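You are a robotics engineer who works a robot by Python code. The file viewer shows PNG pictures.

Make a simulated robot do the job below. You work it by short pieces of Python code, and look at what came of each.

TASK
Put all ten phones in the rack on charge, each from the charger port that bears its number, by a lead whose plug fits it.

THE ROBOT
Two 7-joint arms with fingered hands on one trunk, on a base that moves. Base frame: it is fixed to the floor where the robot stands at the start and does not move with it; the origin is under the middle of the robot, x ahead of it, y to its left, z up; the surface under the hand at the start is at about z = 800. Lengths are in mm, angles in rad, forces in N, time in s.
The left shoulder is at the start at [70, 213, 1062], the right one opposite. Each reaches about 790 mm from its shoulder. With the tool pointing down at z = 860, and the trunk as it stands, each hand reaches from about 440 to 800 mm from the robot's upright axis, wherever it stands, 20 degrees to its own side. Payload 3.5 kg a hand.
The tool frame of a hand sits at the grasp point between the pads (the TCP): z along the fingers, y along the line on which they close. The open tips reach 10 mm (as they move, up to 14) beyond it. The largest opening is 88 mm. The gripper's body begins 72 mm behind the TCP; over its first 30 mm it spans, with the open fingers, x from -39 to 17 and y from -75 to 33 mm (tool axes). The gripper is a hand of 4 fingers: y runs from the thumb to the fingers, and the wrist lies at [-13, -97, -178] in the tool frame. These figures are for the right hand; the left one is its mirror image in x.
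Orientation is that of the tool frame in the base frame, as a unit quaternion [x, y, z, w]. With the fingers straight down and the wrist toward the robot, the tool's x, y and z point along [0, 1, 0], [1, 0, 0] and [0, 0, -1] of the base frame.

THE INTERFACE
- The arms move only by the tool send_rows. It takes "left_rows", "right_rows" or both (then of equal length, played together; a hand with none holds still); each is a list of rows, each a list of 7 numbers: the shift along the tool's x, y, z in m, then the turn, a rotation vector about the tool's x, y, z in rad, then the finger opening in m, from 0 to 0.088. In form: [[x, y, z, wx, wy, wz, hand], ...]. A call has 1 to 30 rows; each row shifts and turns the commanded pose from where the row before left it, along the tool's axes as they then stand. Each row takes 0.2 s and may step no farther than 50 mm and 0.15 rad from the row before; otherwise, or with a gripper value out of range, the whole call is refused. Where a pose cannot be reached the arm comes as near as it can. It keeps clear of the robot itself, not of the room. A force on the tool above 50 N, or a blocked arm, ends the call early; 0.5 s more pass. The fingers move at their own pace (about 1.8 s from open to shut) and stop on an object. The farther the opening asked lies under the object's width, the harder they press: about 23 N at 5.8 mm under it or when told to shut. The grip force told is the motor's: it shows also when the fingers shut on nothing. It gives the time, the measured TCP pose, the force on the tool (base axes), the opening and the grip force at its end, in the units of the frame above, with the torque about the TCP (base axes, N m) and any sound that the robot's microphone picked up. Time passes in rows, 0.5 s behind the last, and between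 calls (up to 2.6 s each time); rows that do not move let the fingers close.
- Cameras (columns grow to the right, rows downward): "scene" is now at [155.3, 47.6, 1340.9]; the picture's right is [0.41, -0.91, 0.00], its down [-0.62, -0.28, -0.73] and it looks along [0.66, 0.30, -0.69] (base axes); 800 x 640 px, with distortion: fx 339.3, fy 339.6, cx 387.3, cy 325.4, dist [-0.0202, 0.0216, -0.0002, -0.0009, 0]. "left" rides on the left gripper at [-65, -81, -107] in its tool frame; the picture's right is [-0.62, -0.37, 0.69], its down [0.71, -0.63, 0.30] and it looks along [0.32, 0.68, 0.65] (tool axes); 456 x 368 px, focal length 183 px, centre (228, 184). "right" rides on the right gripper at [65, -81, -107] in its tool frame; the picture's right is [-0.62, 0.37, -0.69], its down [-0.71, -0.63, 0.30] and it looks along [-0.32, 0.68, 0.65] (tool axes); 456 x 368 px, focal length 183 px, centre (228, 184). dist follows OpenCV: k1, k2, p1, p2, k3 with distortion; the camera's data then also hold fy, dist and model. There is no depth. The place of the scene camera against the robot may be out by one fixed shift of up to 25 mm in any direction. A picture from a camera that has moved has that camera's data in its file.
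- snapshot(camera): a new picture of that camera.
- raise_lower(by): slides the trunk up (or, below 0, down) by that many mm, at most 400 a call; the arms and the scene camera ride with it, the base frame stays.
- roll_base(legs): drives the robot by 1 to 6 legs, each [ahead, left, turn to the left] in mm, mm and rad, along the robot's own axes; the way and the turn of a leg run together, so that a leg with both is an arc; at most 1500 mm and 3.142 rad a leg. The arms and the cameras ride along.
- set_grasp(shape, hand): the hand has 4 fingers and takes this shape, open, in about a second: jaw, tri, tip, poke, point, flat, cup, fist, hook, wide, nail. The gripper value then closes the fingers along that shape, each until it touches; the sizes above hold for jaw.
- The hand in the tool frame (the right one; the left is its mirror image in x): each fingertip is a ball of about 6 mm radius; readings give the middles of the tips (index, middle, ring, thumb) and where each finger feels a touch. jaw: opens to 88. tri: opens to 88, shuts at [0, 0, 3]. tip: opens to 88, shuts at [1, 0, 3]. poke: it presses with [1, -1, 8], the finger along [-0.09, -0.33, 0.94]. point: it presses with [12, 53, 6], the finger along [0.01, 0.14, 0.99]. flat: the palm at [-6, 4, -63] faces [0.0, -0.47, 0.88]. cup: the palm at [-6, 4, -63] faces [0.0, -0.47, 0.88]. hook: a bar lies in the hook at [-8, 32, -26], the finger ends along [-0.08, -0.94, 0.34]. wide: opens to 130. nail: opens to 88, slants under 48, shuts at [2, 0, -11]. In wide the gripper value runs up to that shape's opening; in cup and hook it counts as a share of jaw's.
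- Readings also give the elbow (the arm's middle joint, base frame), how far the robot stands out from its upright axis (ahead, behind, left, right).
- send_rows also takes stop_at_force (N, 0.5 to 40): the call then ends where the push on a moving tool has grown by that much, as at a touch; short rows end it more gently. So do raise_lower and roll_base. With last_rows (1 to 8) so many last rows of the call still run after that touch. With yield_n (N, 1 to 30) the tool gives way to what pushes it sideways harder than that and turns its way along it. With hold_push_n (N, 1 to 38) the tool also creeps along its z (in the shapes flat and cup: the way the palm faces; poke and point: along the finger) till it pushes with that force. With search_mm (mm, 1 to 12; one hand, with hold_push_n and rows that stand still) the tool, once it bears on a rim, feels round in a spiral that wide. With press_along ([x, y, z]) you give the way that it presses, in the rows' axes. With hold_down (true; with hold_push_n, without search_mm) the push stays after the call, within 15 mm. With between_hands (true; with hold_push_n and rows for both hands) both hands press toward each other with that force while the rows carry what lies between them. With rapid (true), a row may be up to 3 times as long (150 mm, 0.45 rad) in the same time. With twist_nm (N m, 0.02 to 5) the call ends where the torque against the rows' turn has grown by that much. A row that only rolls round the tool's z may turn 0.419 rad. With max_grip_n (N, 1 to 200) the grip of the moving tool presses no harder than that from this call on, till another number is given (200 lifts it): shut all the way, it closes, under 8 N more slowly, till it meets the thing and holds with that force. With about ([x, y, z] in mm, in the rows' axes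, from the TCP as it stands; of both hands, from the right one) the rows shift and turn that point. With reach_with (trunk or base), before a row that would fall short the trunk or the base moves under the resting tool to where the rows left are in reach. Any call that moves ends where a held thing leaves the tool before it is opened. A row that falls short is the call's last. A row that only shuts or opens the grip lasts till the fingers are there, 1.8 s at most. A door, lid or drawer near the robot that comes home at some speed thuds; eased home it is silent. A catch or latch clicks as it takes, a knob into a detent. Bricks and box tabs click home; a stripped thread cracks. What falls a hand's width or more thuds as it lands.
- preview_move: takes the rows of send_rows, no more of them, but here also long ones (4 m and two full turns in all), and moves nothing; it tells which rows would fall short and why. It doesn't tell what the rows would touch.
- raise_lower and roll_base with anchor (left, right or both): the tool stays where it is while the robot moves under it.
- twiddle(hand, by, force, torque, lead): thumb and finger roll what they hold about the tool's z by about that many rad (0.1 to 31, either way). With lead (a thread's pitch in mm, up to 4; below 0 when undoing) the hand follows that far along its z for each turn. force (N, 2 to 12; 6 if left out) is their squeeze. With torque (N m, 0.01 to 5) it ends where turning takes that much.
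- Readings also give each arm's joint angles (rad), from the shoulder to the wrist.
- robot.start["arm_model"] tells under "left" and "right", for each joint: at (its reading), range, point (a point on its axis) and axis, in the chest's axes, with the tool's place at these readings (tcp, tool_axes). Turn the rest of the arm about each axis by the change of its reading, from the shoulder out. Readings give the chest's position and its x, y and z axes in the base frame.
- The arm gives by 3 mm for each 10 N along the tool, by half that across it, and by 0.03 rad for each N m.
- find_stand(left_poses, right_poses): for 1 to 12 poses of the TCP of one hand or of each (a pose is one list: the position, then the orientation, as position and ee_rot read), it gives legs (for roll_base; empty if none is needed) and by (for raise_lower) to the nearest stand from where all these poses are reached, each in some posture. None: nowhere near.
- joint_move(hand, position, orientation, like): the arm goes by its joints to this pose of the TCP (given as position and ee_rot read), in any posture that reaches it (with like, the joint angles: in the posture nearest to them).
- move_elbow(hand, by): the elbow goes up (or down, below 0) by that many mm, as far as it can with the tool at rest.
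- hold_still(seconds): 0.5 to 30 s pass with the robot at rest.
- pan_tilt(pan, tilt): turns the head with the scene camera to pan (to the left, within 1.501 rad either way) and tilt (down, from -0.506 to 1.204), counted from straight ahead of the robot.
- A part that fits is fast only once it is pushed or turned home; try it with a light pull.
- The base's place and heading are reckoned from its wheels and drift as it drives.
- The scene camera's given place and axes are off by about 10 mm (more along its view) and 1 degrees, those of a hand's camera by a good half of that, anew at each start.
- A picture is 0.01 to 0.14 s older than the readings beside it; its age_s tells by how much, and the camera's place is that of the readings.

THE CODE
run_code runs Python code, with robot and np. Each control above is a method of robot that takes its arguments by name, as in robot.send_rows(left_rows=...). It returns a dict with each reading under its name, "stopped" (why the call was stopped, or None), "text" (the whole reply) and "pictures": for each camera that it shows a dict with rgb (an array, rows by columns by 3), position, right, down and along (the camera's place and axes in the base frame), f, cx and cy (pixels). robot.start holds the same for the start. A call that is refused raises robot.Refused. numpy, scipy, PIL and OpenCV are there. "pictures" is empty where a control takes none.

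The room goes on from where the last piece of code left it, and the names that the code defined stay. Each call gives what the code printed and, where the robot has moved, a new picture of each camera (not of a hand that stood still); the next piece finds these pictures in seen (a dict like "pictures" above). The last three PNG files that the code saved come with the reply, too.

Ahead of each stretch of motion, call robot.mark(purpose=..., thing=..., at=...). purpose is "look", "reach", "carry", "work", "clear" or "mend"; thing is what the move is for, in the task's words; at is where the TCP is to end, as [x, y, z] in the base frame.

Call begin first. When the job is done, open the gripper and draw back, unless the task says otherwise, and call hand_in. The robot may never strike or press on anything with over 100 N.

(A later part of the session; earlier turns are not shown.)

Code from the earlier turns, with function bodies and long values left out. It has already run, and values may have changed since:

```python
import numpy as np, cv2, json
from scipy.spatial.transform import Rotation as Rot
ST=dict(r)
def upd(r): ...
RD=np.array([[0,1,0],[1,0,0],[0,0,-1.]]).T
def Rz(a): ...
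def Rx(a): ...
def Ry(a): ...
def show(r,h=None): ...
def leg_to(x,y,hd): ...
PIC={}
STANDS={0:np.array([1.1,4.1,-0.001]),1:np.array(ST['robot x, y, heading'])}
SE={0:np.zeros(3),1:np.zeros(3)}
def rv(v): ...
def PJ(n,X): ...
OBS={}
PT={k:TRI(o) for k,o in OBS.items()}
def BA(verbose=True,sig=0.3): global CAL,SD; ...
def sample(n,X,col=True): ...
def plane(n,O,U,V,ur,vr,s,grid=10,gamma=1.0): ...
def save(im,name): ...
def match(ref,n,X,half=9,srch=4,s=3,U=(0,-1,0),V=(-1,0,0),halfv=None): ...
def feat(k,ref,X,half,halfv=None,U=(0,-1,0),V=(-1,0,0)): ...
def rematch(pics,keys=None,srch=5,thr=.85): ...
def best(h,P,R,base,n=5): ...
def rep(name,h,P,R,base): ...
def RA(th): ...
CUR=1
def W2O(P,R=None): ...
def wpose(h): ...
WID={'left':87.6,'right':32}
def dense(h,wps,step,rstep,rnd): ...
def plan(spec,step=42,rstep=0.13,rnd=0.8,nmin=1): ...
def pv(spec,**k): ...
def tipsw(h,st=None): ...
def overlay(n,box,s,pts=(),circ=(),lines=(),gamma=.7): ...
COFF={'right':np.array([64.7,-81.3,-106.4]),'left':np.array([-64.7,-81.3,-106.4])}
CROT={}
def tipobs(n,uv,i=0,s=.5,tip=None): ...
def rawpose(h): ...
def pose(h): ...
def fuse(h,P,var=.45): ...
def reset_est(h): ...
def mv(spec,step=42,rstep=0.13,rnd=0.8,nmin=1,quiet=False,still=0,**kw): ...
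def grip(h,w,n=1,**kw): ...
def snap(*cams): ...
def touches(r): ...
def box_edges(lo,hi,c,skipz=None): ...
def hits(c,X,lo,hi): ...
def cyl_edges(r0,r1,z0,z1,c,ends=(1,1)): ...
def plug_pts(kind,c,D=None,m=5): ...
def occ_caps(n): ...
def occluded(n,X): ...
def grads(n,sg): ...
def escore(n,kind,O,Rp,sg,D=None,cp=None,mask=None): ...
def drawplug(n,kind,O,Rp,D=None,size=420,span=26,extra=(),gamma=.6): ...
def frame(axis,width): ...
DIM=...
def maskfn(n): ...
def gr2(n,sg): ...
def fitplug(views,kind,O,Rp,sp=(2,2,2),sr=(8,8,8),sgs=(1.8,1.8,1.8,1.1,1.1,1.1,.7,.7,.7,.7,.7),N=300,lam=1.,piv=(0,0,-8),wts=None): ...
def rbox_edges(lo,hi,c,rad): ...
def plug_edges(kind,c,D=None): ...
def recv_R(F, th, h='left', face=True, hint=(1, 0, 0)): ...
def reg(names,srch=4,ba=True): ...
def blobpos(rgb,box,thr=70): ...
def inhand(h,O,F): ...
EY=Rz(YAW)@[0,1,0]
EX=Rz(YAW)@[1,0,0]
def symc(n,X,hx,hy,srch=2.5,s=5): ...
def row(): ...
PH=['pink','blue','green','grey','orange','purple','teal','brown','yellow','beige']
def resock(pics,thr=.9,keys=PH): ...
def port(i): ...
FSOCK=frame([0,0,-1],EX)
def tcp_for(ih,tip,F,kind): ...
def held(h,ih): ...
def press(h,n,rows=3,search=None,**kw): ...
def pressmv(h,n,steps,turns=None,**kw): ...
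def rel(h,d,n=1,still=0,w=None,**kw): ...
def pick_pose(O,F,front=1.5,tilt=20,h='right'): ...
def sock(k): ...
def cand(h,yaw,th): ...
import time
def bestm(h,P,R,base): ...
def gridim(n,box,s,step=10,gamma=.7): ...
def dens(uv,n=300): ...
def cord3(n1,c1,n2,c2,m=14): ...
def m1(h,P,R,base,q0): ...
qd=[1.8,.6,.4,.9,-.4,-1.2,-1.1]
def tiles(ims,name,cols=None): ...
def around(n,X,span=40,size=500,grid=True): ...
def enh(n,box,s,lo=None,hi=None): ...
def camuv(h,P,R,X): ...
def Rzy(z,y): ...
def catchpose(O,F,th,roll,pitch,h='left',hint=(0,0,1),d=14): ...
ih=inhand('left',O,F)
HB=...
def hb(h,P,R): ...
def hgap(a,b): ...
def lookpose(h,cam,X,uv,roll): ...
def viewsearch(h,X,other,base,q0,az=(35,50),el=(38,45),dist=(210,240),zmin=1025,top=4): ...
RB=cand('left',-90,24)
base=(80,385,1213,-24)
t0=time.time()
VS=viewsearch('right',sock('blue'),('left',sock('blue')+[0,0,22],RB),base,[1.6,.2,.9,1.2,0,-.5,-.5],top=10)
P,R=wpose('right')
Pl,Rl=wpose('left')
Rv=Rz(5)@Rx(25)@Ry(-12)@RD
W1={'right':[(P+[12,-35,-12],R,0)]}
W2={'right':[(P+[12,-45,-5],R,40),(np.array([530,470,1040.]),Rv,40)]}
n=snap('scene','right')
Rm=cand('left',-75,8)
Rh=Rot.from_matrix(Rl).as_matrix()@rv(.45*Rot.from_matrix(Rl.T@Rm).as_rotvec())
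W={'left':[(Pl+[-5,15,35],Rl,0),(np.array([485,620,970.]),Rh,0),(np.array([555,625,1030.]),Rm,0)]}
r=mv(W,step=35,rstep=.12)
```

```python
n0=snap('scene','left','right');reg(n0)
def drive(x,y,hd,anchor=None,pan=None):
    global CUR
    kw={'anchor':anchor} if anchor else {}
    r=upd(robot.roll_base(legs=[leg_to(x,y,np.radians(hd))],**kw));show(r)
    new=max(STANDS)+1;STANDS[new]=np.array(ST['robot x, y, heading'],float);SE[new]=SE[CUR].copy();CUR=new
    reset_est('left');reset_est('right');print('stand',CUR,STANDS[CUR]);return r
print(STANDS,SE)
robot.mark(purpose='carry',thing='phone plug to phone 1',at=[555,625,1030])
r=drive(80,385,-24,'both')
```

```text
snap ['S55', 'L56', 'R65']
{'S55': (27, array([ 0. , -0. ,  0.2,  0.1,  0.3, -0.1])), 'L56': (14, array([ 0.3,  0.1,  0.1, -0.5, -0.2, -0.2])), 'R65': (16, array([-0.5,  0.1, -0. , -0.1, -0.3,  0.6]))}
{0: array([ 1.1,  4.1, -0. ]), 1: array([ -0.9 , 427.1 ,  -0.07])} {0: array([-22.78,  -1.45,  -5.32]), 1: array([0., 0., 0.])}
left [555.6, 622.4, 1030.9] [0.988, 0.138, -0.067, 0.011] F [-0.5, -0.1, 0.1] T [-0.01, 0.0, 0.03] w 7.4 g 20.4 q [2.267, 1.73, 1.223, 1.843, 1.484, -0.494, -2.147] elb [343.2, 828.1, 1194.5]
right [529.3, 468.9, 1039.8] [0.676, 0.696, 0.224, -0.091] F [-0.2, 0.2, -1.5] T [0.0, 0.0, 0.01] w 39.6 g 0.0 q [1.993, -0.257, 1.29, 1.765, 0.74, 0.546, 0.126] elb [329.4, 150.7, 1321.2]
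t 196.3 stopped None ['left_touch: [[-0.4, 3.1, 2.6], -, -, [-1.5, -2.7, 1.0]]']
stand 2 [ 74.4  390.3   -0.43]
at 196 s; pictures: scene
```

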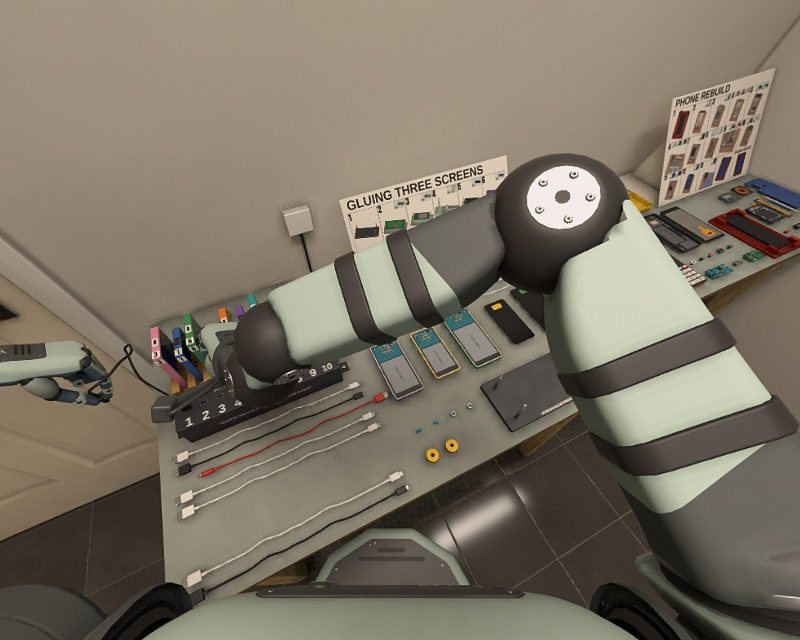

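```python
robot.mark(purpose='look',thing='phones in the rack',at=[555,625,1030])
r=upd(robot.pan_tilt(pan=0.55,tilt=0.9))
n=snap('scene','left','right')
reg(n,srch=14);reg(n,srch=4);print(SE)
tiles([overlay(n[0],(250,200,550,450),2.5,pts=[PT[k] for k in PH]+[port(i) for i in range(1,11)]),overlay(n[2],(0,60,330,330),2.3,pts=[PT[k] for k in PH]+[port(i) for i in range(1,11)])],'a.png')
```

```text
snap ['S56', 'L57', 'R66']
{'S56': (20, array([ 0.2,  0.1, -0.1, -0.7,  2.1,  0. ])), 'L57': (14, array([-0.2,  0.4, -0.1, -0.4, -0.7, -0.6])), 'R66': (17, array([-0.3,  0.5,  0.3, -0.5, -0.4,  0.4]))}
{'S56': (20, array([ 0.2,  0.1, -0.1, -0.7,  2.1,  0. ])), 'L57': (14, array([-0.2,  0.4, -0.1, -0.4, -0.7, -0.6])), 'R66': (17, array([-0.3,  0.5,  0.3, -0.5, -0.4,  0.4]))}
{0: array([-22.83,  -1.31,  -5.34]), 1: array([0., 0., 0.]), 2: array([ 0.84, -1.06,  9.47])}
at 198 s; pictures: scene, a.png
```

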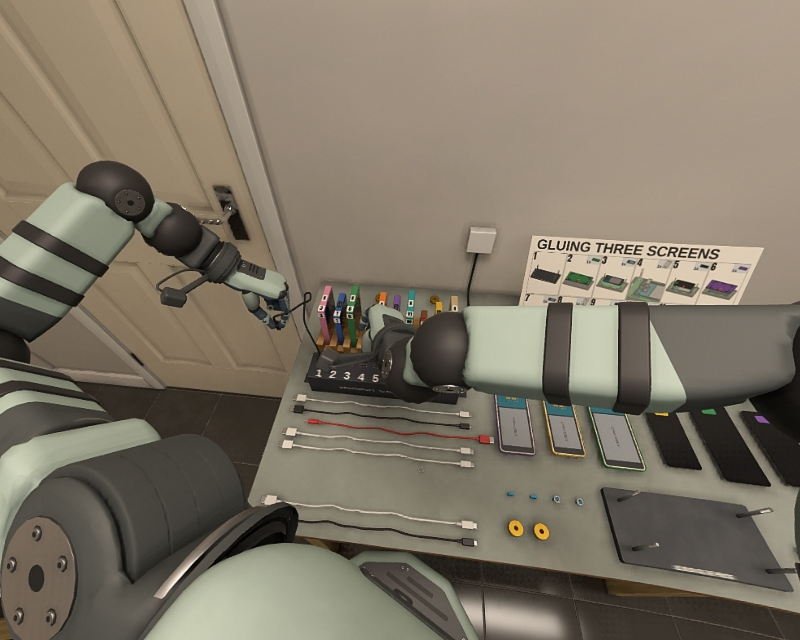

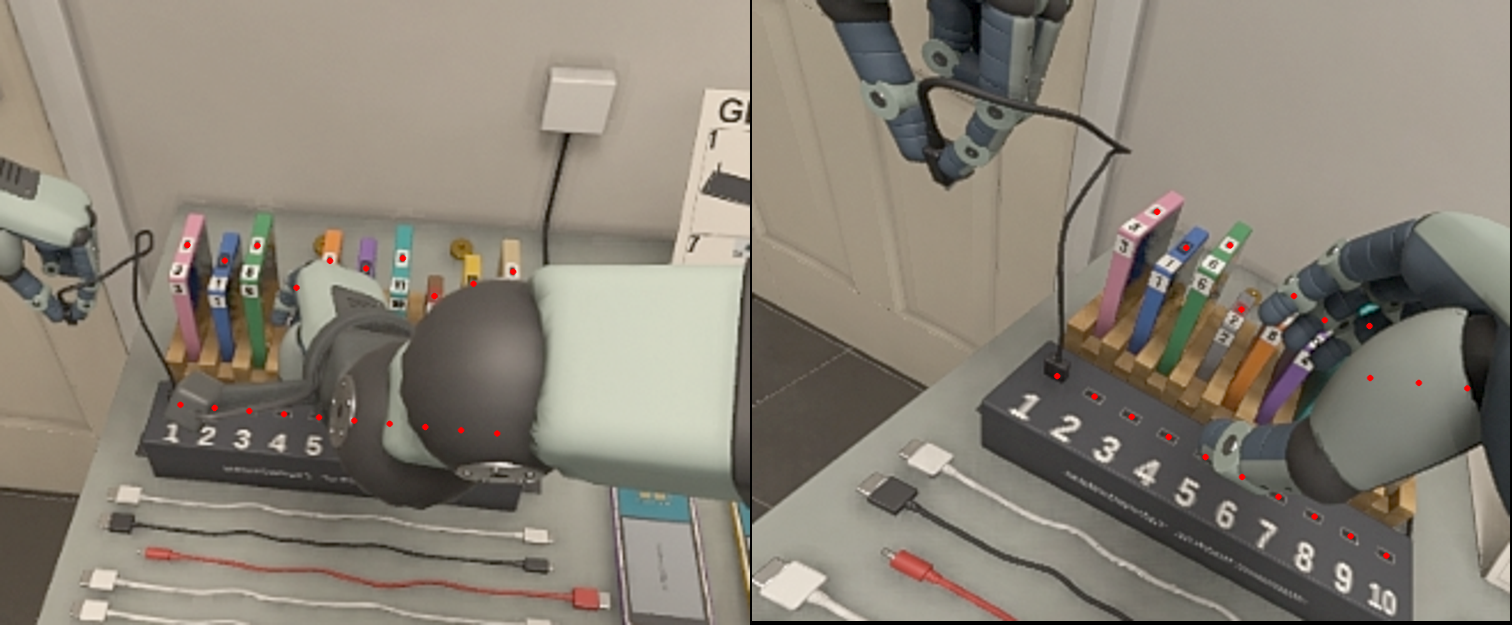

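```python
reg(['R64','S54'])
for k in ['blue','grey','brown']:
    print(k,PT[k],SD[k],list(OBS[k]))
    for m in ['L44','L45','L46','R64','R65','R66','S55','S56']:
        X,q=symc(m,PT[k],7.5,5,srch=3)
        if X is not None: print('  ',m,X-PT[k],round(q,2))
tiles([plane(m,PT['blue'],-EY,-EX,(-14,14),(-20,20),9,grid=5,gamma=.7) for m in ['L45','L46','R65','R66','S55','S56']],'a.png')
O,F=held('left',ih)
O,F=fitplug(['R66','S56','R65','S55'],'M',O,F,sp=(1.5,1.5,1.5),sr=(5,5,5),piv=(0,0,-13));ih2=inhand('left',O,F);print(ST['left_fingertips'])
tiles([drawplug(m,'M',O,F,size=350) for m in ['R66','S56','S55','L57']],'b.png')
```

```text
{'R64': (15, array([-1. , -0.2,  0.2,  0.6, -1.4,  0.7])), 'S54': (23, array([ 0. , -0.1, -0.1, -0. , -0. ,  0.2]))}
blue [687.37 556.63 947.2 ] [3.85 1.46 3.2 ] ['R2', 'S7']
   L44 [-0.54 -0.25  0.  ] 0.91
   L45 [-0.55 -0.24  0.  ] 0.89
   L46 [-0.53 -0.25  0.  ] 0.9
   R64 [-0.23 -0.05  0.  ] 0.76
   R65 [-0.12  0.08  0.  ] 0.84
   R66 [-0.15  0.19  0.  ] 0.75
   S55 [-0.4  -0.57  0.  ] 0.66
   S56 [-1.28  0.14  0.  ] 0.72
grey [688.41 496.55 919.93] [1.26 0.48 1.25] ['R2', 'S5']
   L44 [ 0.1  -0.29  0.  ] 0.47
   L45 [ 0.1  -0.29  0.  ] 0.44
   L46 [ 0.11 -0.3   0.  ] 0.45
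   R64 [ 0.89 -0.37  0.  ] 0.64
   R65 [ 0.63 -0.25  0.  ] 0.64
   R66 [ 0.51 -0.14  0.  ] 0.74
brown [692.02 377.39 922.39] [1.29 0.76 1.19] ['S4', 'S5', 'R0']
   L44 [1.21 1.04 0.  ] -0.71
   S56 [-0.25 -0.75  0.  ] 0.46
fit M score 93.0 shift [-0.57  0.23  0.27] turn [ 5.4   1.6  -1.09]
in hand left [ 6.86  1.16 14.  ] axis [ 0.45 -0.04  0.89] width [ 0.89 -0.03 -0.45]
[[-2.2, 7.0, 2.0], [7.5, -1.8, -49.4], [20.7, -4.2, -54.8], [-0.5, -6.4, 1.2]]
at 198 s; pictures: a.png, b.png
```

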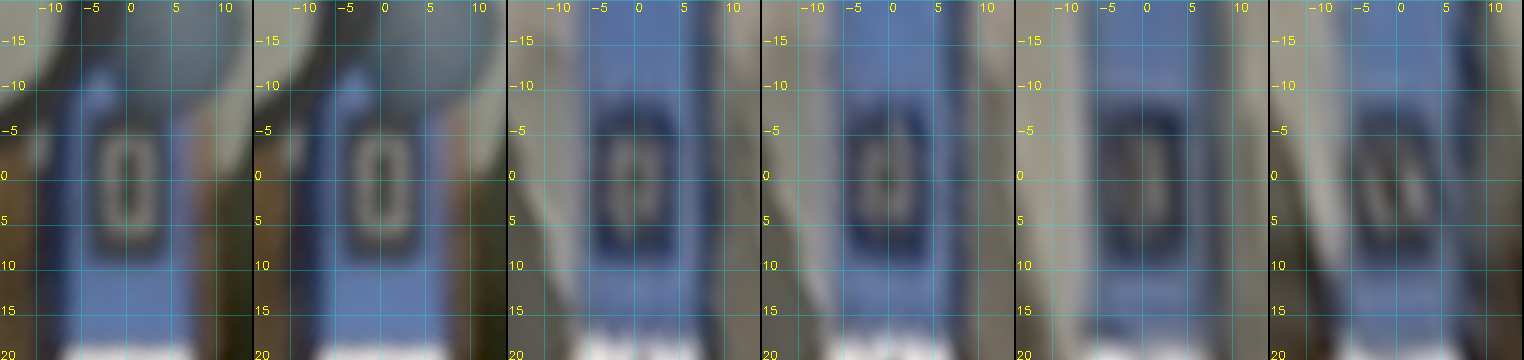

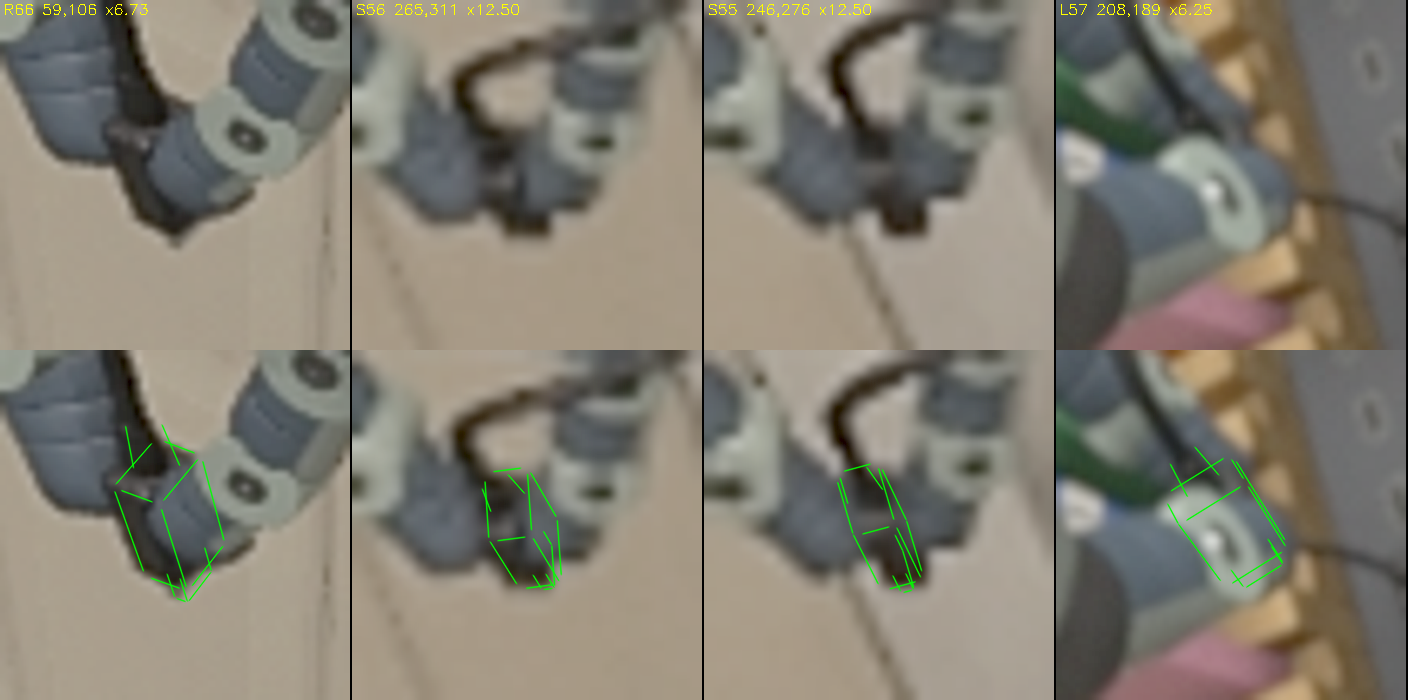

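```python
for k,ms in(('blue',['L44','L46','R64','R65','R66','S56']),('grey',['L44','R64','R65','R66'])):
    for m in ms:
        X,q=symc(m,PT[k],7.5,5,srch=3);OBS[k][m]=PJ(m,X)
BA(False);print({k:(PT[k],SD[k]) for k in('blue','grey')},sock('blue'))
ih=ih2;S=PT['blue'].copy()
def tcpB(ih,tip,kind,F=None):
    o,f=ih;F=FSOCK if F is None else F;c=[F*np.array([s,s,1])@f.T for s in(1,-1)];R=min(c,key=lambda R:R[1,1])
    return tip-F[:,2]*DIM[kind]['l']-R@o,R
print(DIM,FSOCK.T)
Pt,Rt=tcpB(ih,S+[0,0,7],'M');print(Pt,Rt.T)
cam=S+250*np.array([-np.cos(np.radians(38))*np.cos(np.radians(33)),-np.cos(np.radians(38))*np.sin(np.radians(33)),np.sin(np.radians(38))])
Pv,Rv=lookpose('right',cam,S,(110,205),10);print(Pv,hgap(('left',Pt,Rt),('right',Pv,Rv)))
W={'left':[(Pt+[-45,25,62],Rt,0),(Pt+[0,0,40],Rt,0,30),(Pt,Rt,0,14)],'right':[(Pv,Rv,20)]}
pv(W)
```

```text
{'blue': (array([686.49, 556.43, 947.77]), array([0.63, 0.3 , 0.63])), 'grey': (array([688.27, 496.4 , 920.38]), array([0.59, 0.3 , 0.63]))} [686.29 556.29 947.77]
{'A': {'L': 19.8, 'W': 15.8, 'T': 7.2, 'l': 9.2, 'w': 12, 't': 4.5}, 'C': {'L': 19.6, 'W': 11.8, 'T': 6.2, 'l': 6.5, 'w': 8.3, 't': 2.5}, 'M': {'L': 19, 'W': 10.8, 'T': 6.2, 'l': 5.6, 'w': 6.8, 't': 1.9}, 'P': {'L': 20, 'W': 8, 'T': 8, 'l': 7, 'w': 3, 't': 3}} [[ 1.    0.02  0.  ]
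 [ 0.02 -1.    0.  ]
 [ 0.    0.   -1.  ]]
[686.64 558.21 975.9 ] [[ 0.89 -0.02 -0.45]
 [-0.   -1.    0.04]
 [-0.45 -0.03 -0.89]]
[ 660.18  455.27 1048.93] 66.20577089409352
10 rows: ['every row is in reach']
at 198 s; pictures: scene
```

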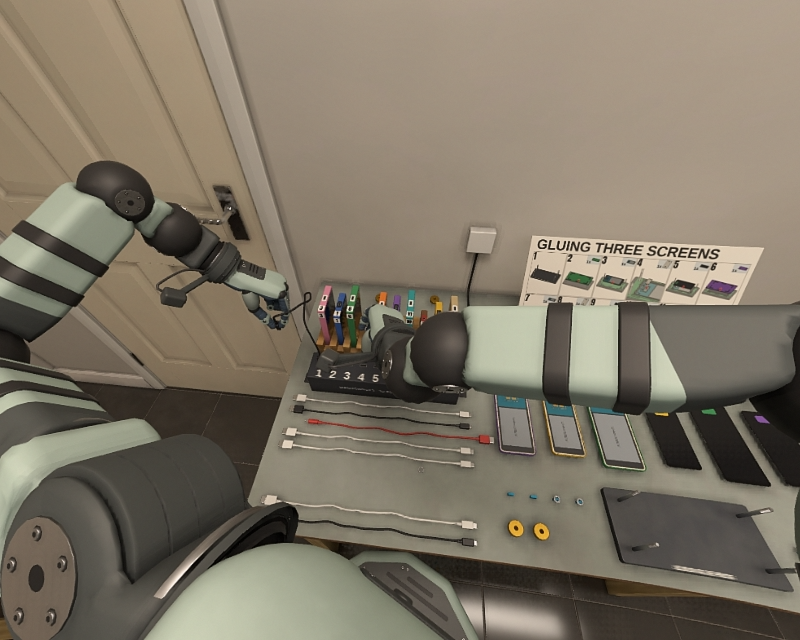

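```python
robot.mark(purpose='carry',thing='phone plug to phone 1',at=[float(x) for x in Pt])
r=mv(W,step=36,still=1)
n=snap('scene','left','right');reg(n)
O,F=held('left',ih)
O,F=fitplug([n[0],n[2]],'M',O,F,sp=(1.2,1.2,1.2),sr=(4,4,4),piv=(0,0,-13));ih3=inhand('left',O,F);print(ST['left_fingertips'],'tip',O+5.6*F[:,2],F.T)
tiles([drawplug(m,'M',O,F,size=420,span=40,extra=[(S,1)]) for m in n],'a.png')
```

```text
left [688.4, 552.0, 976.0] [0.973, -0.01, -0.23, 0.018] F [-0.5, 0.2, -0.1] T [0.01, -0.02, -0.02] w 5.3 g 20.3 q [1.716, 0.665, 0.496, 0.541, 0.843, -1.684, -2.316] elb [518.1, 607.9, 1225.4]
t 200.9 stopped None ['left_touch: [[-1.0, 5.1, 1.6], -, -, [-0.8, -1.8, 1.3]]', "left joints allow a turn about the tool's z of: [0.175, -0.349]", "right joints allow a turn about the tool's z of: [0.873, -1.222]"]
   err [ 1.03 -1.58  0.1 ] [ 0.03 -0.04  0.18] est [687.28 557.26 975.96]
right [659.9, 448.8, 1048.0] [0.519, 0.802, 0.28, 0.092] F [0.0, 1.0, 0.4] T [-0.03, -0.02, -0.03] w 21.9 g 0.1 q [1.899, -0.281, 0.972, 1.367, 0.068, 0.461, -0.674] elb [340.3, 153.8, 1287.8]
t 200.9 stopped None ['left_touch: [[-1.0, 5.1, 1.6], -, -, [-0.8, -1.8, 1.3]]', "left joints allow a turn about the tool's z of: [0.175, -0.349]", "right joints allow a turn about the tool's z of: [0.873, -1.222]"]
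   err [-0.04 -2.08 -0.93] [-0.04  0.04  0.15] est [ 660.17  454.1  1048.41]
snap ['S57', 'L58', 'R67']
{'S57': (24, array([ 0.3, -0. , -0.2, -0.4,  1.9,  0.3])), 'L58': (10, array([-0. ,  0.3, -0.6,  0.2, -0.2,  0. ])), 'R67': (0, array([0., 0., 0., 0., 0., 0.]))}
fit M score 47.0 shift [ 0.13 -0.91 -0.95] turn [-2.57  0.34  0.04]
in hand left [ 6.6   0.86 13.04] axis [0.45 0.   0.89] width [ 0.89 -0.03 -0.45]
[[-1.1, 7.6, 3.2], [7.5, -1.8, -49.4], [20.7, -4.2, -54.8], [1.5, -5.9, 1.6]] tip [687.13 556.05 955.73] [[ 1.    0.03  0.01]
 [ 0.03 -1.    0.04]
 [ 0.01 -0.04 -1.  ]]
at 201 s; pictures: scene, right, left, a.png
```

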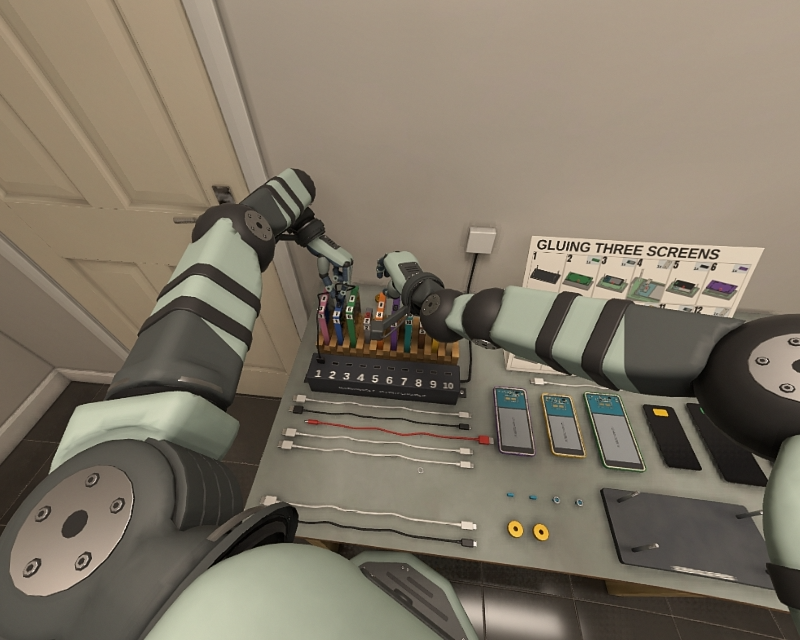

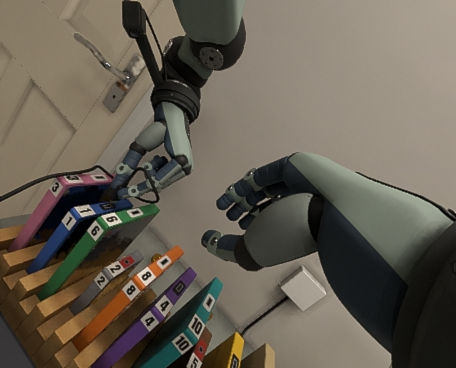

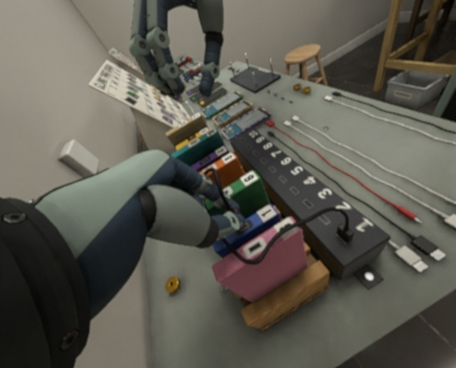

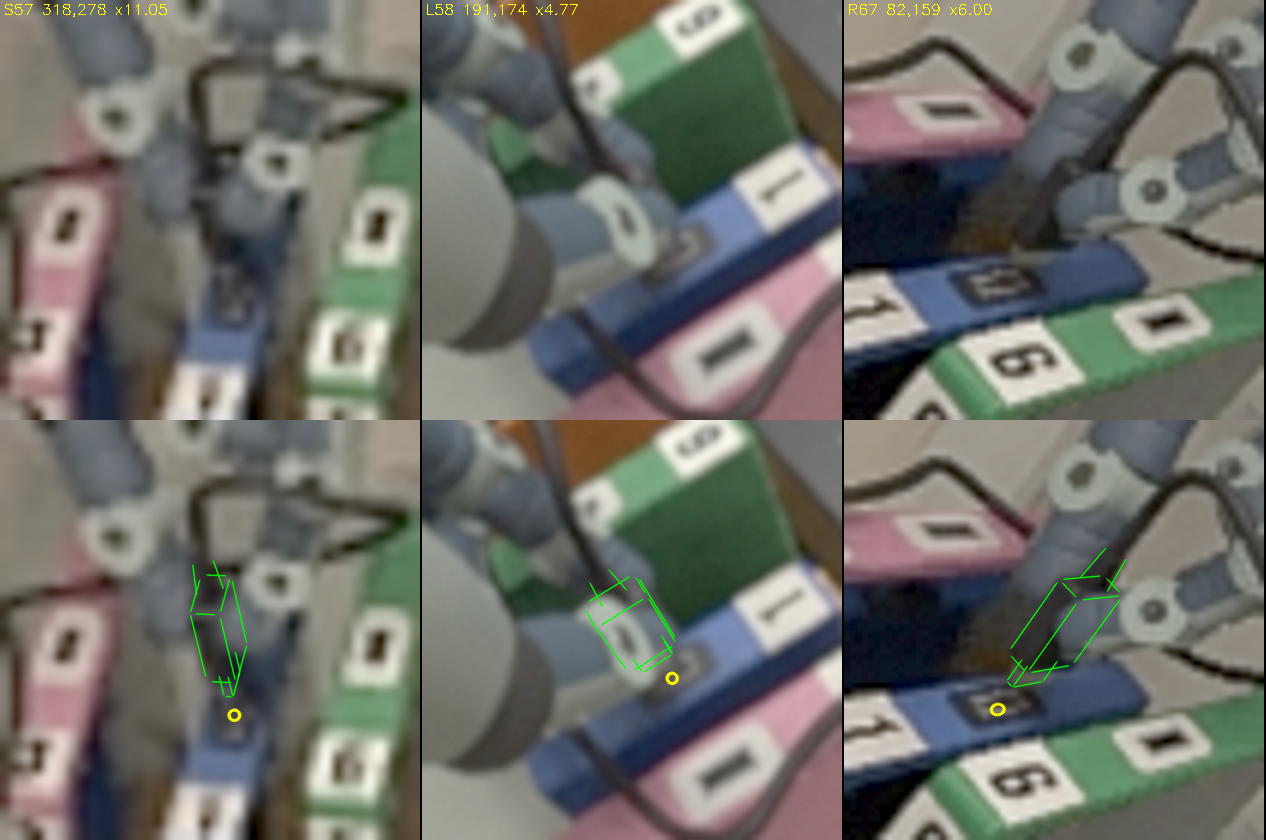

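```python
def addsock(pics,thr=.7,keys=PH,srch=2.5):
    for m in pics:
        o=[]
        for k in keys:
            if k in PLUGGED: continue
            if occluded(m,PT[k][None]+np.array([[0,0,0],[6,0,0],[-6,0,0],[0,4,0],[0,-4,0.]])).any(): continue
            X,q=symc(m,PT[k],7.5,5,srch=srch)
            if q>(thr if k in('blue','purple','yellow','grey','brown') else .88): OBS[k][m]=PJ(m,X);o.append((k,(X-PT[k])[:2].round(1).tolist()))
        print(m,o)
PLUGGED=set()
addsock(['R67','L58','S57']);BA(False);print(PT['blue'],PIC['R67']['e'],PIC['L58']['e']);S=PT['blue'].copy()
O,F=fitplug(['S57','R67'],'M',O,F,sp=(1,1,1),sr=(3,3,3),piv=(0,0,-13));print('tip',O+5.6*F[:,2],F.T)
tiles([drawplug('R67','M',O,F,size=480,span=22,extra=[(S,1)],gamma=.5),drawplug('S57','M',O,F,size=480,span=26,extra=[(S,1)],gamma=.5),plane('R67',S,EX,[0,0,1],(-20,20),(36,-8),20,grid=4,gamma=.55)],'a.png')
```

```text
R67 [('purple', [0.8, 0.4])]
L58 [('pink', [-0.2, -0.1])]
S57 [('pink', [-0.1, 0.2]), ('orange', [-0.4, 0.2]), ('purple', [-0.6, 0.3])]
[686.39 556.42 947.84] [-0.11  0.29 -0.19 -0.35 -0.14 -0.01] [-0.07  0.39 -0.7   0.18 -0.16 -0.04]
fit M score 49.5 shift [-0.23  0.13  0.27] turn [-0.76 -0.3   0.13]
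tip [686.81 555.65 955.47] [[ 1.    0.02  0.  ]
 [ 0.02 -1.    0.06]
 [ 0.   -0.06 -1.  ]]
at 201 s; pictures: a.png
```

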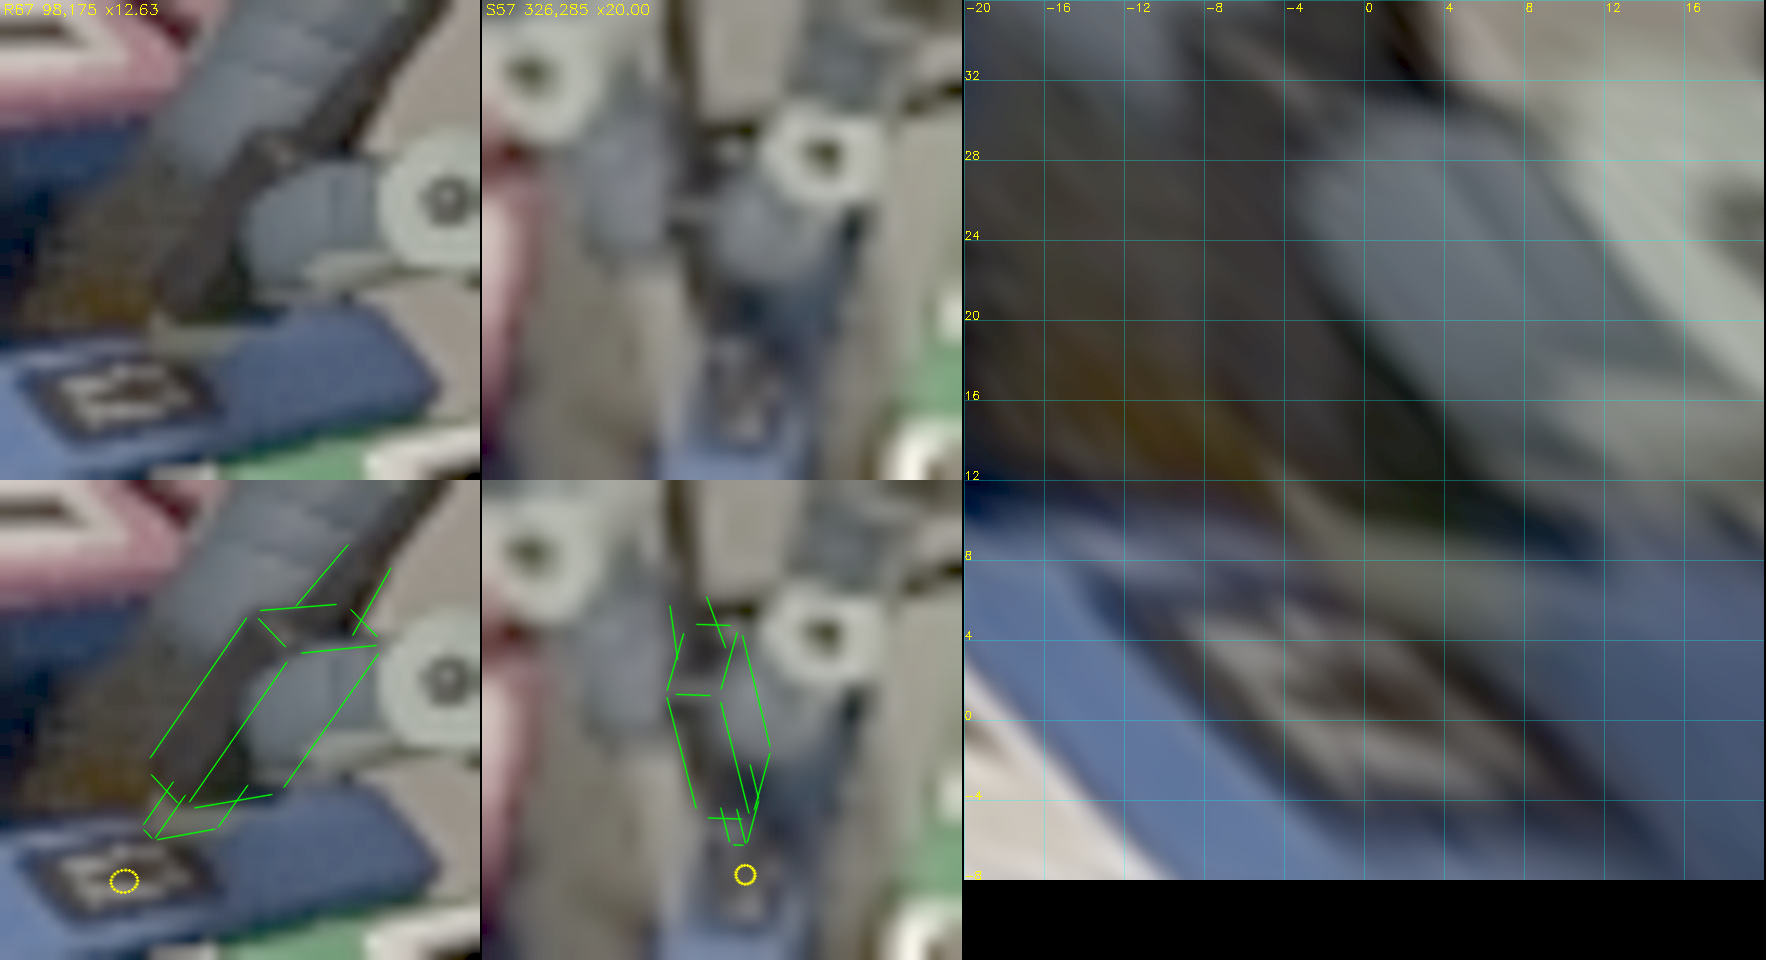

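```python
robot.mark(purpose='work',thing='phone plug into phone 1',at=[687,558,963])
P0,R0=wpose('left');ih=inhand('left',O,F);tip0=O+5.6*F[:,2]
def steps(h,ds,w=None,**kw):
    P,R=wpose(h);w=WID[h] if w is None else w
    rows=[[*map(float,R.T@np.array(d,float)/1000),0,0,0,w/1000] for d in ds]
    r=upd(robot.send_rows(**{h+'_rows':rows},**kw));WID[h]=w;reset_est(h);brief(r,h);print('   moved',wpose(h)[0]-P);return r
def brief(r,h):
    ex=[l for l in r['text'].split('\n') if l.startswith(h+'_touch') or l.startswith(h+'_mean') or not l.startswith(('left','right','t:','trunk travel','robot x','stands out','chest ','head pan','stopped'))]
    print(h,wpose(h)[0].round(1),'F',r[h+'_contact_force'],'w',r[h+'_width'],'g',r[h+'_grip_force'],'t',r['t'],(r['stopped'] or '')[:70],ex)
r=steps('left',[[-.4,.8,-3],[0,0,-2.5]]+[[0,0,-1.2]]*6,stop_at_force=3)
n=snap('scene','left','right');O,F=held('left',ih);print('tip',O+5.6*F[:,2]-S)
tiles([drawplug(m,'M',O,F,size=420,span=26,extra=[(S,1)],gamma=.5) for m in n],'a.png')
```

```text
in hand left [ 6.53  1.09 13.38] axis [0.45 0.02 0.89] width [ 0.89 -0.03 -0.45]
left [687.2 558.8 968.4] F [0.1, -0.5, 2.3] w 5.8 g 19.8 t 202.5 stopped in row 6 (left hand): the force on the tool changed by as much ['left_touch: [[-0.3, 5.0, 2.2], -, -, [0.7, -1.7, 2.0]]']
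   moved [ 0.26  1.18 -7.49]
snap ['S58', 'L59', 'R68']
tip [0.23 0.29 0.84]
at 203 s; pictures: scene, left, a.png
```

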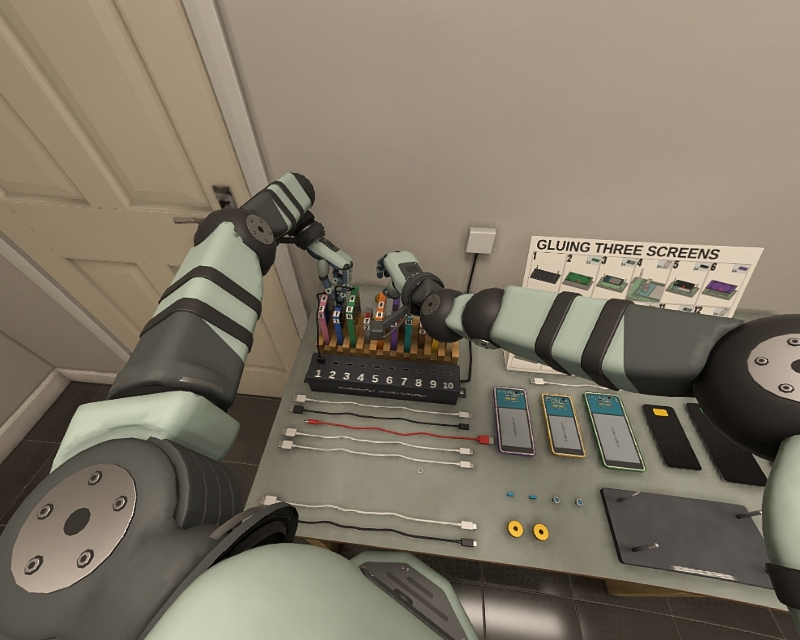

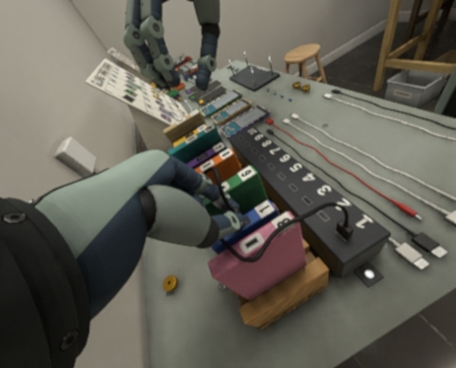

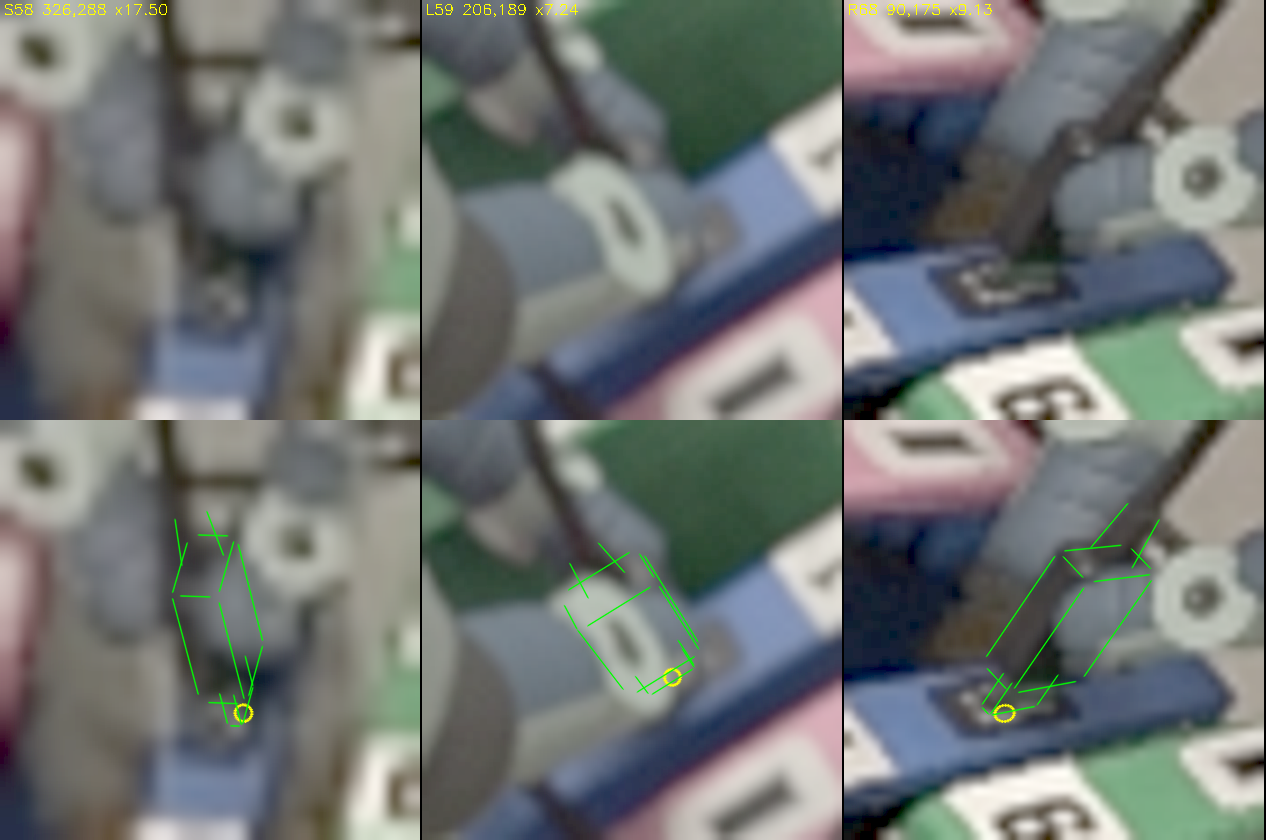

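```python
reg(n);PIC['R68']['e']=PIC['R67']['e'].copy()
O,F=fitplug(['S58','R68'],'M',O,F,sp=(1.2,1.2,1.2),sr=(4,4,4),piv=(0,0,-13));print('tip',O+5.6*F[:,2]-S,F.T)
def hplane(m,S,s=16,z=0): return plane(m,S+[0,0,z],-EY,-EX,(-10,10),(-16,12),s,grid=2,gamma=.55)
tiles([drawplug('R68','M',O,F,size=450,span=18,extra=[(S,1)],gamma=.5),drawplug('S58','M',O,F,size=450,span=26,extra=[(S,1)],gamma=.5),np.concatenate([hplane('R67',S),hplane('R68',S)],0),np.concatenate([hplane('L58',S),hplane('L59',S)],0)],'a.png')
```

```text
{'S58': (24, array([ 0.2, -0. , -0.2, -0.2,  1.6,  0.6])), 'L59': (11, array([ 0.2,  0.3, -0.4, -1.1, -0.8, -0.3])), 'R68': (0, array([0., 0., 0., 0., 0., 0.]))}
fit M score 45.5 shift [-0.02 -0.22 -0.29] turn [-0.52 -0.43  0.15]
tip [0.07 0.35 1.13] [[ 1.    0.02 -0.01]
 [ 0.02 -1.    0.07]
 [-0.01 -0.07 -1.  ]]
at 203 s; pictures: a.png
```

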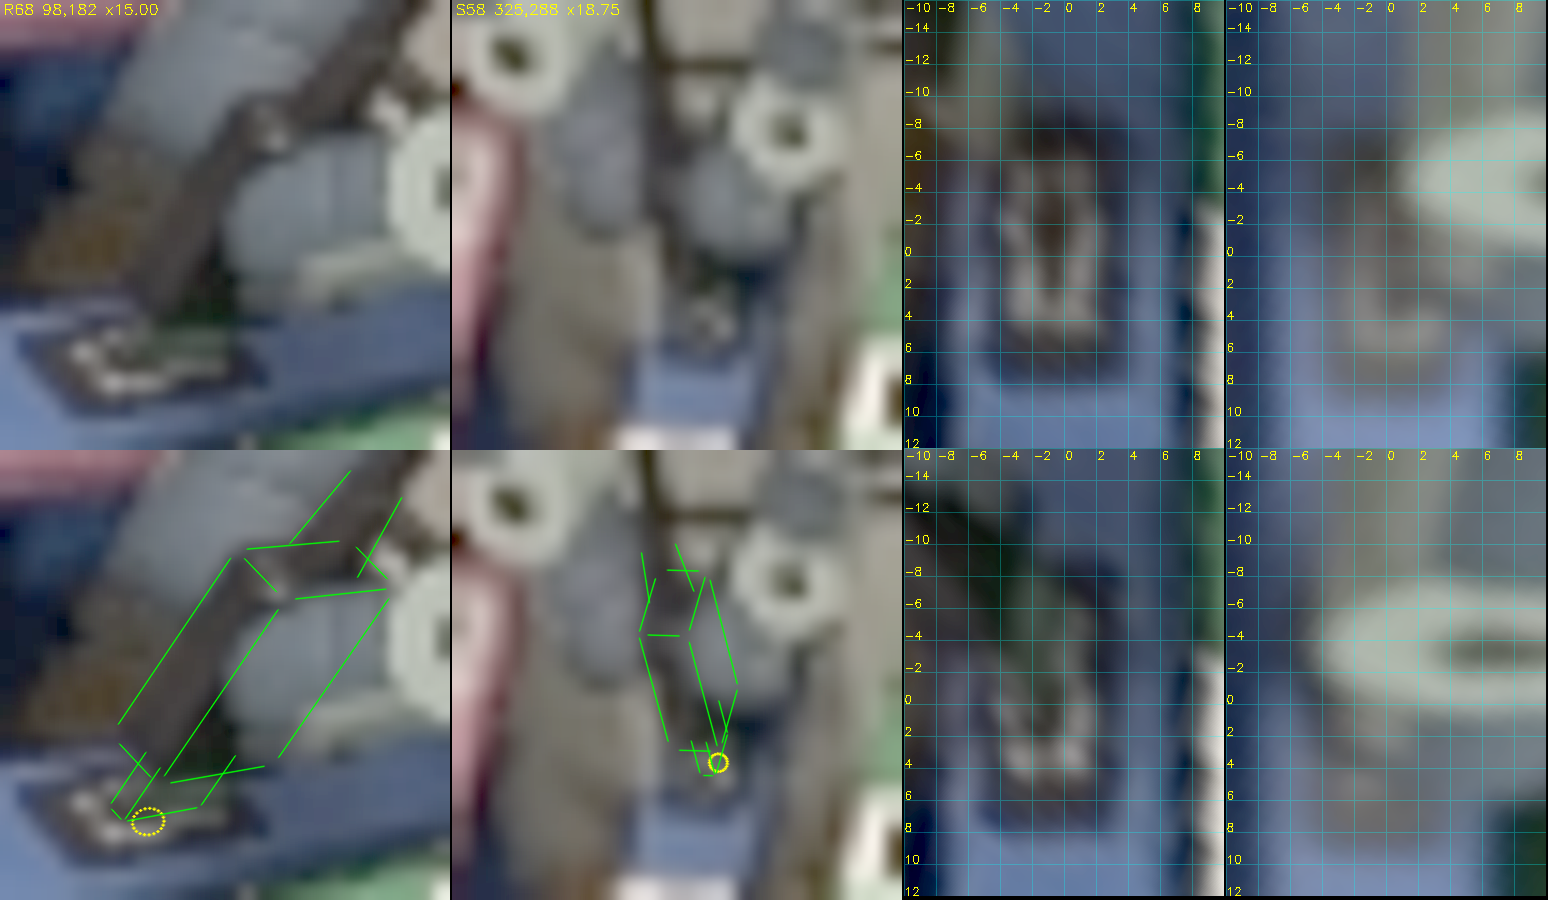

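```python
def press(h,n,rows=3,search=None,**kw):
    P,R=wpose(h);d=R.T@np.array([0,0,-1.])
    if search: kw['search_mm']=search
    r=upd(robot.send_rows(**{h+'_rows':[[0,0,0,0,0,0,WID[h]/1000]]*rows},hold_push_n=n,press_along=[float(x) for x in d],**kw));reset_est(h);brief(r,h);print('   moved',wpose(h)[0]-P);return r
r=press('left',12,5)
n=snap('scene','left','right');reg(n);PIC[n[2]]['e']=PIC['R67']['e'].copy();O,F=held('left',ih);print('tip',O+5.6*F[:,2]-S)
tiles([drawplug(m,'M',O,F,size=420,span=26,extra=[(S,1)],gamma=.5) for m in n],'a.png')
```

```text
left [687.5 557.8 968. ] F [-1.2, -1.1, 10.7] w 6.1 g 19.8 t 203.7  ['left_mean force: [-1.13, -0.07, 7.67]', 'left_touch: [[-1.4, 5.2, 2.4], -, -, [-0.8, -1.3, 1.6]]']
   moved [ 0.74 -1.13 -1.09]
snap ['S59', 'L60', 'R69']
{'S59': (26, array([ 0.2, -0. , -0. , -0.1,  1.7,  0.7])), 'L60': (11, array([ 0.6,  0.4, -0.7, -0.3,  0.3, -0.4])), 'R69': (0, array([0., 0., 0., 0., 0., 0.]))}
tip [ 0.48 -0.84 -0.1 ]
at 204 s; pictures: scene, a.png
```

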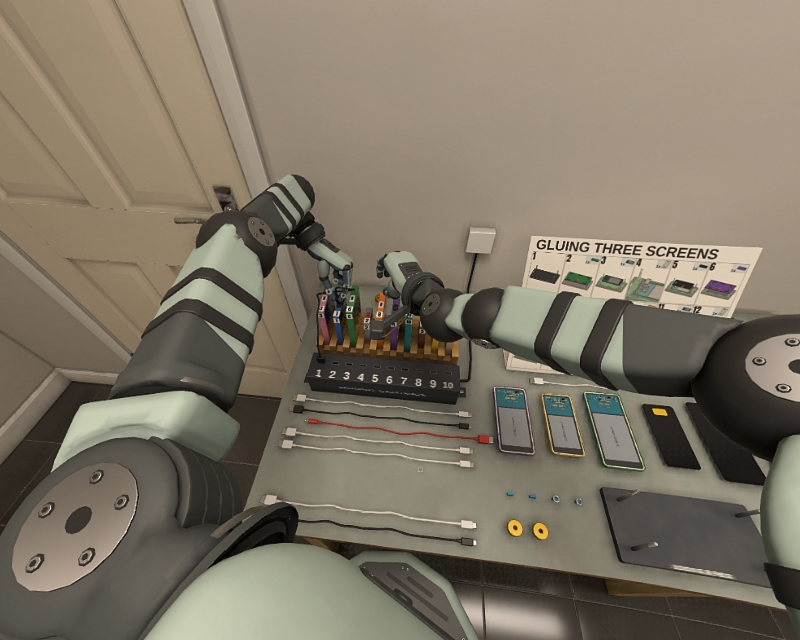

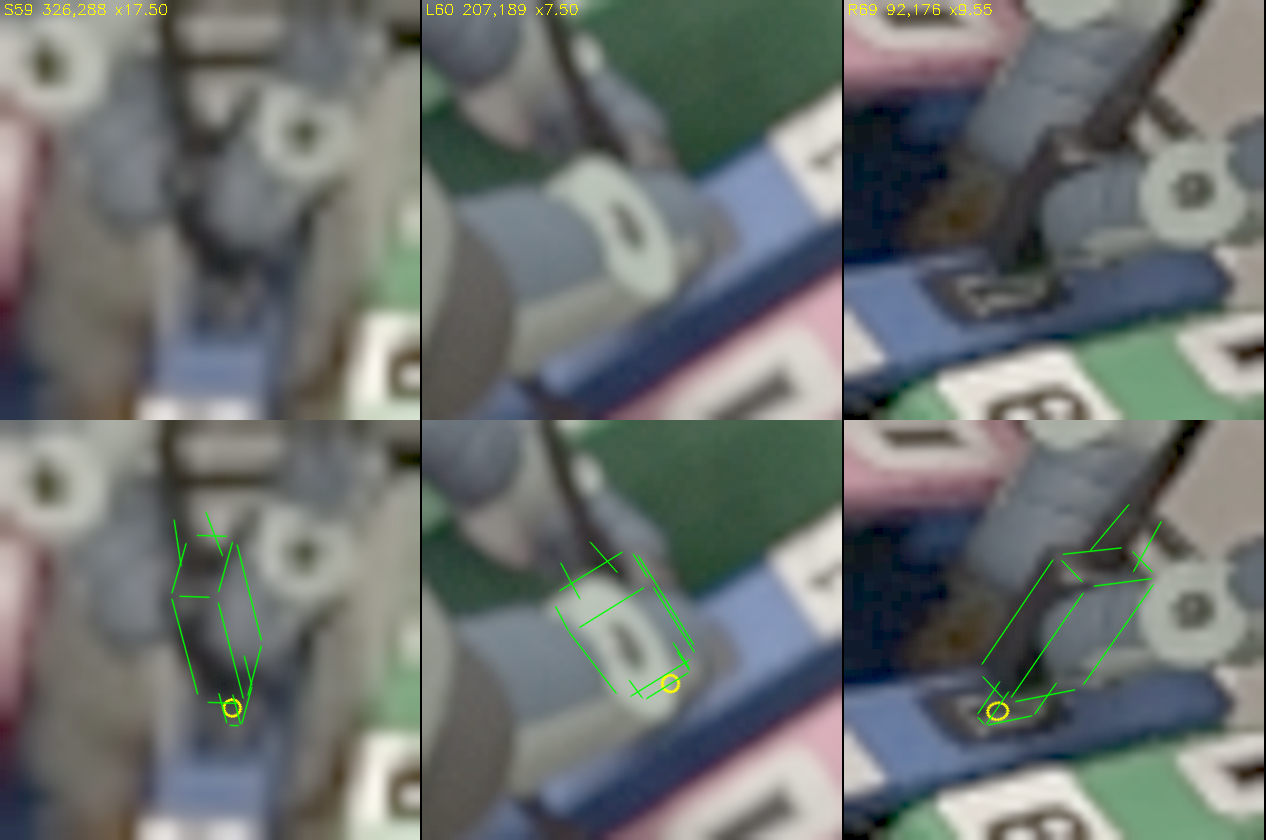

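```python
O,F=fitplug(['S59','R69'],'M',O,F,sp=(1.2,1.2,1.2),sr=(7,7,7),piv=(0,0,-13));print('tip',O+5.6*F[:,2]-S,F.T,ST['left_fingertips'])
box=(96,178,134,216)
tiles([overlay(m,box,13,gamma=.5) for m in('R67','R68','R69')]+[overlay(m,(326,284,354,312),17.6,gamma=.5) for m in('S57','S58','S59')],'a.png',3)
```

```text
fit M score 44.5 shift [-0.53 -0.95 -0.14] turn [ 0.7   2.29 -1.43]
tip [ 0.67  0.36 -0.02] [[ 1.    0.05  0.04]
 [ 0.05 -1.    0.05]
 [ 0.04 -0.05 -1.  ]] [[-1.1, 7.6, 3.2], [7.5, -1.8, -49.4], [20.7, -4.2, -54.8], [-0.5, -6.0, 0.4]]
at 204 s; pictures: a.png
```

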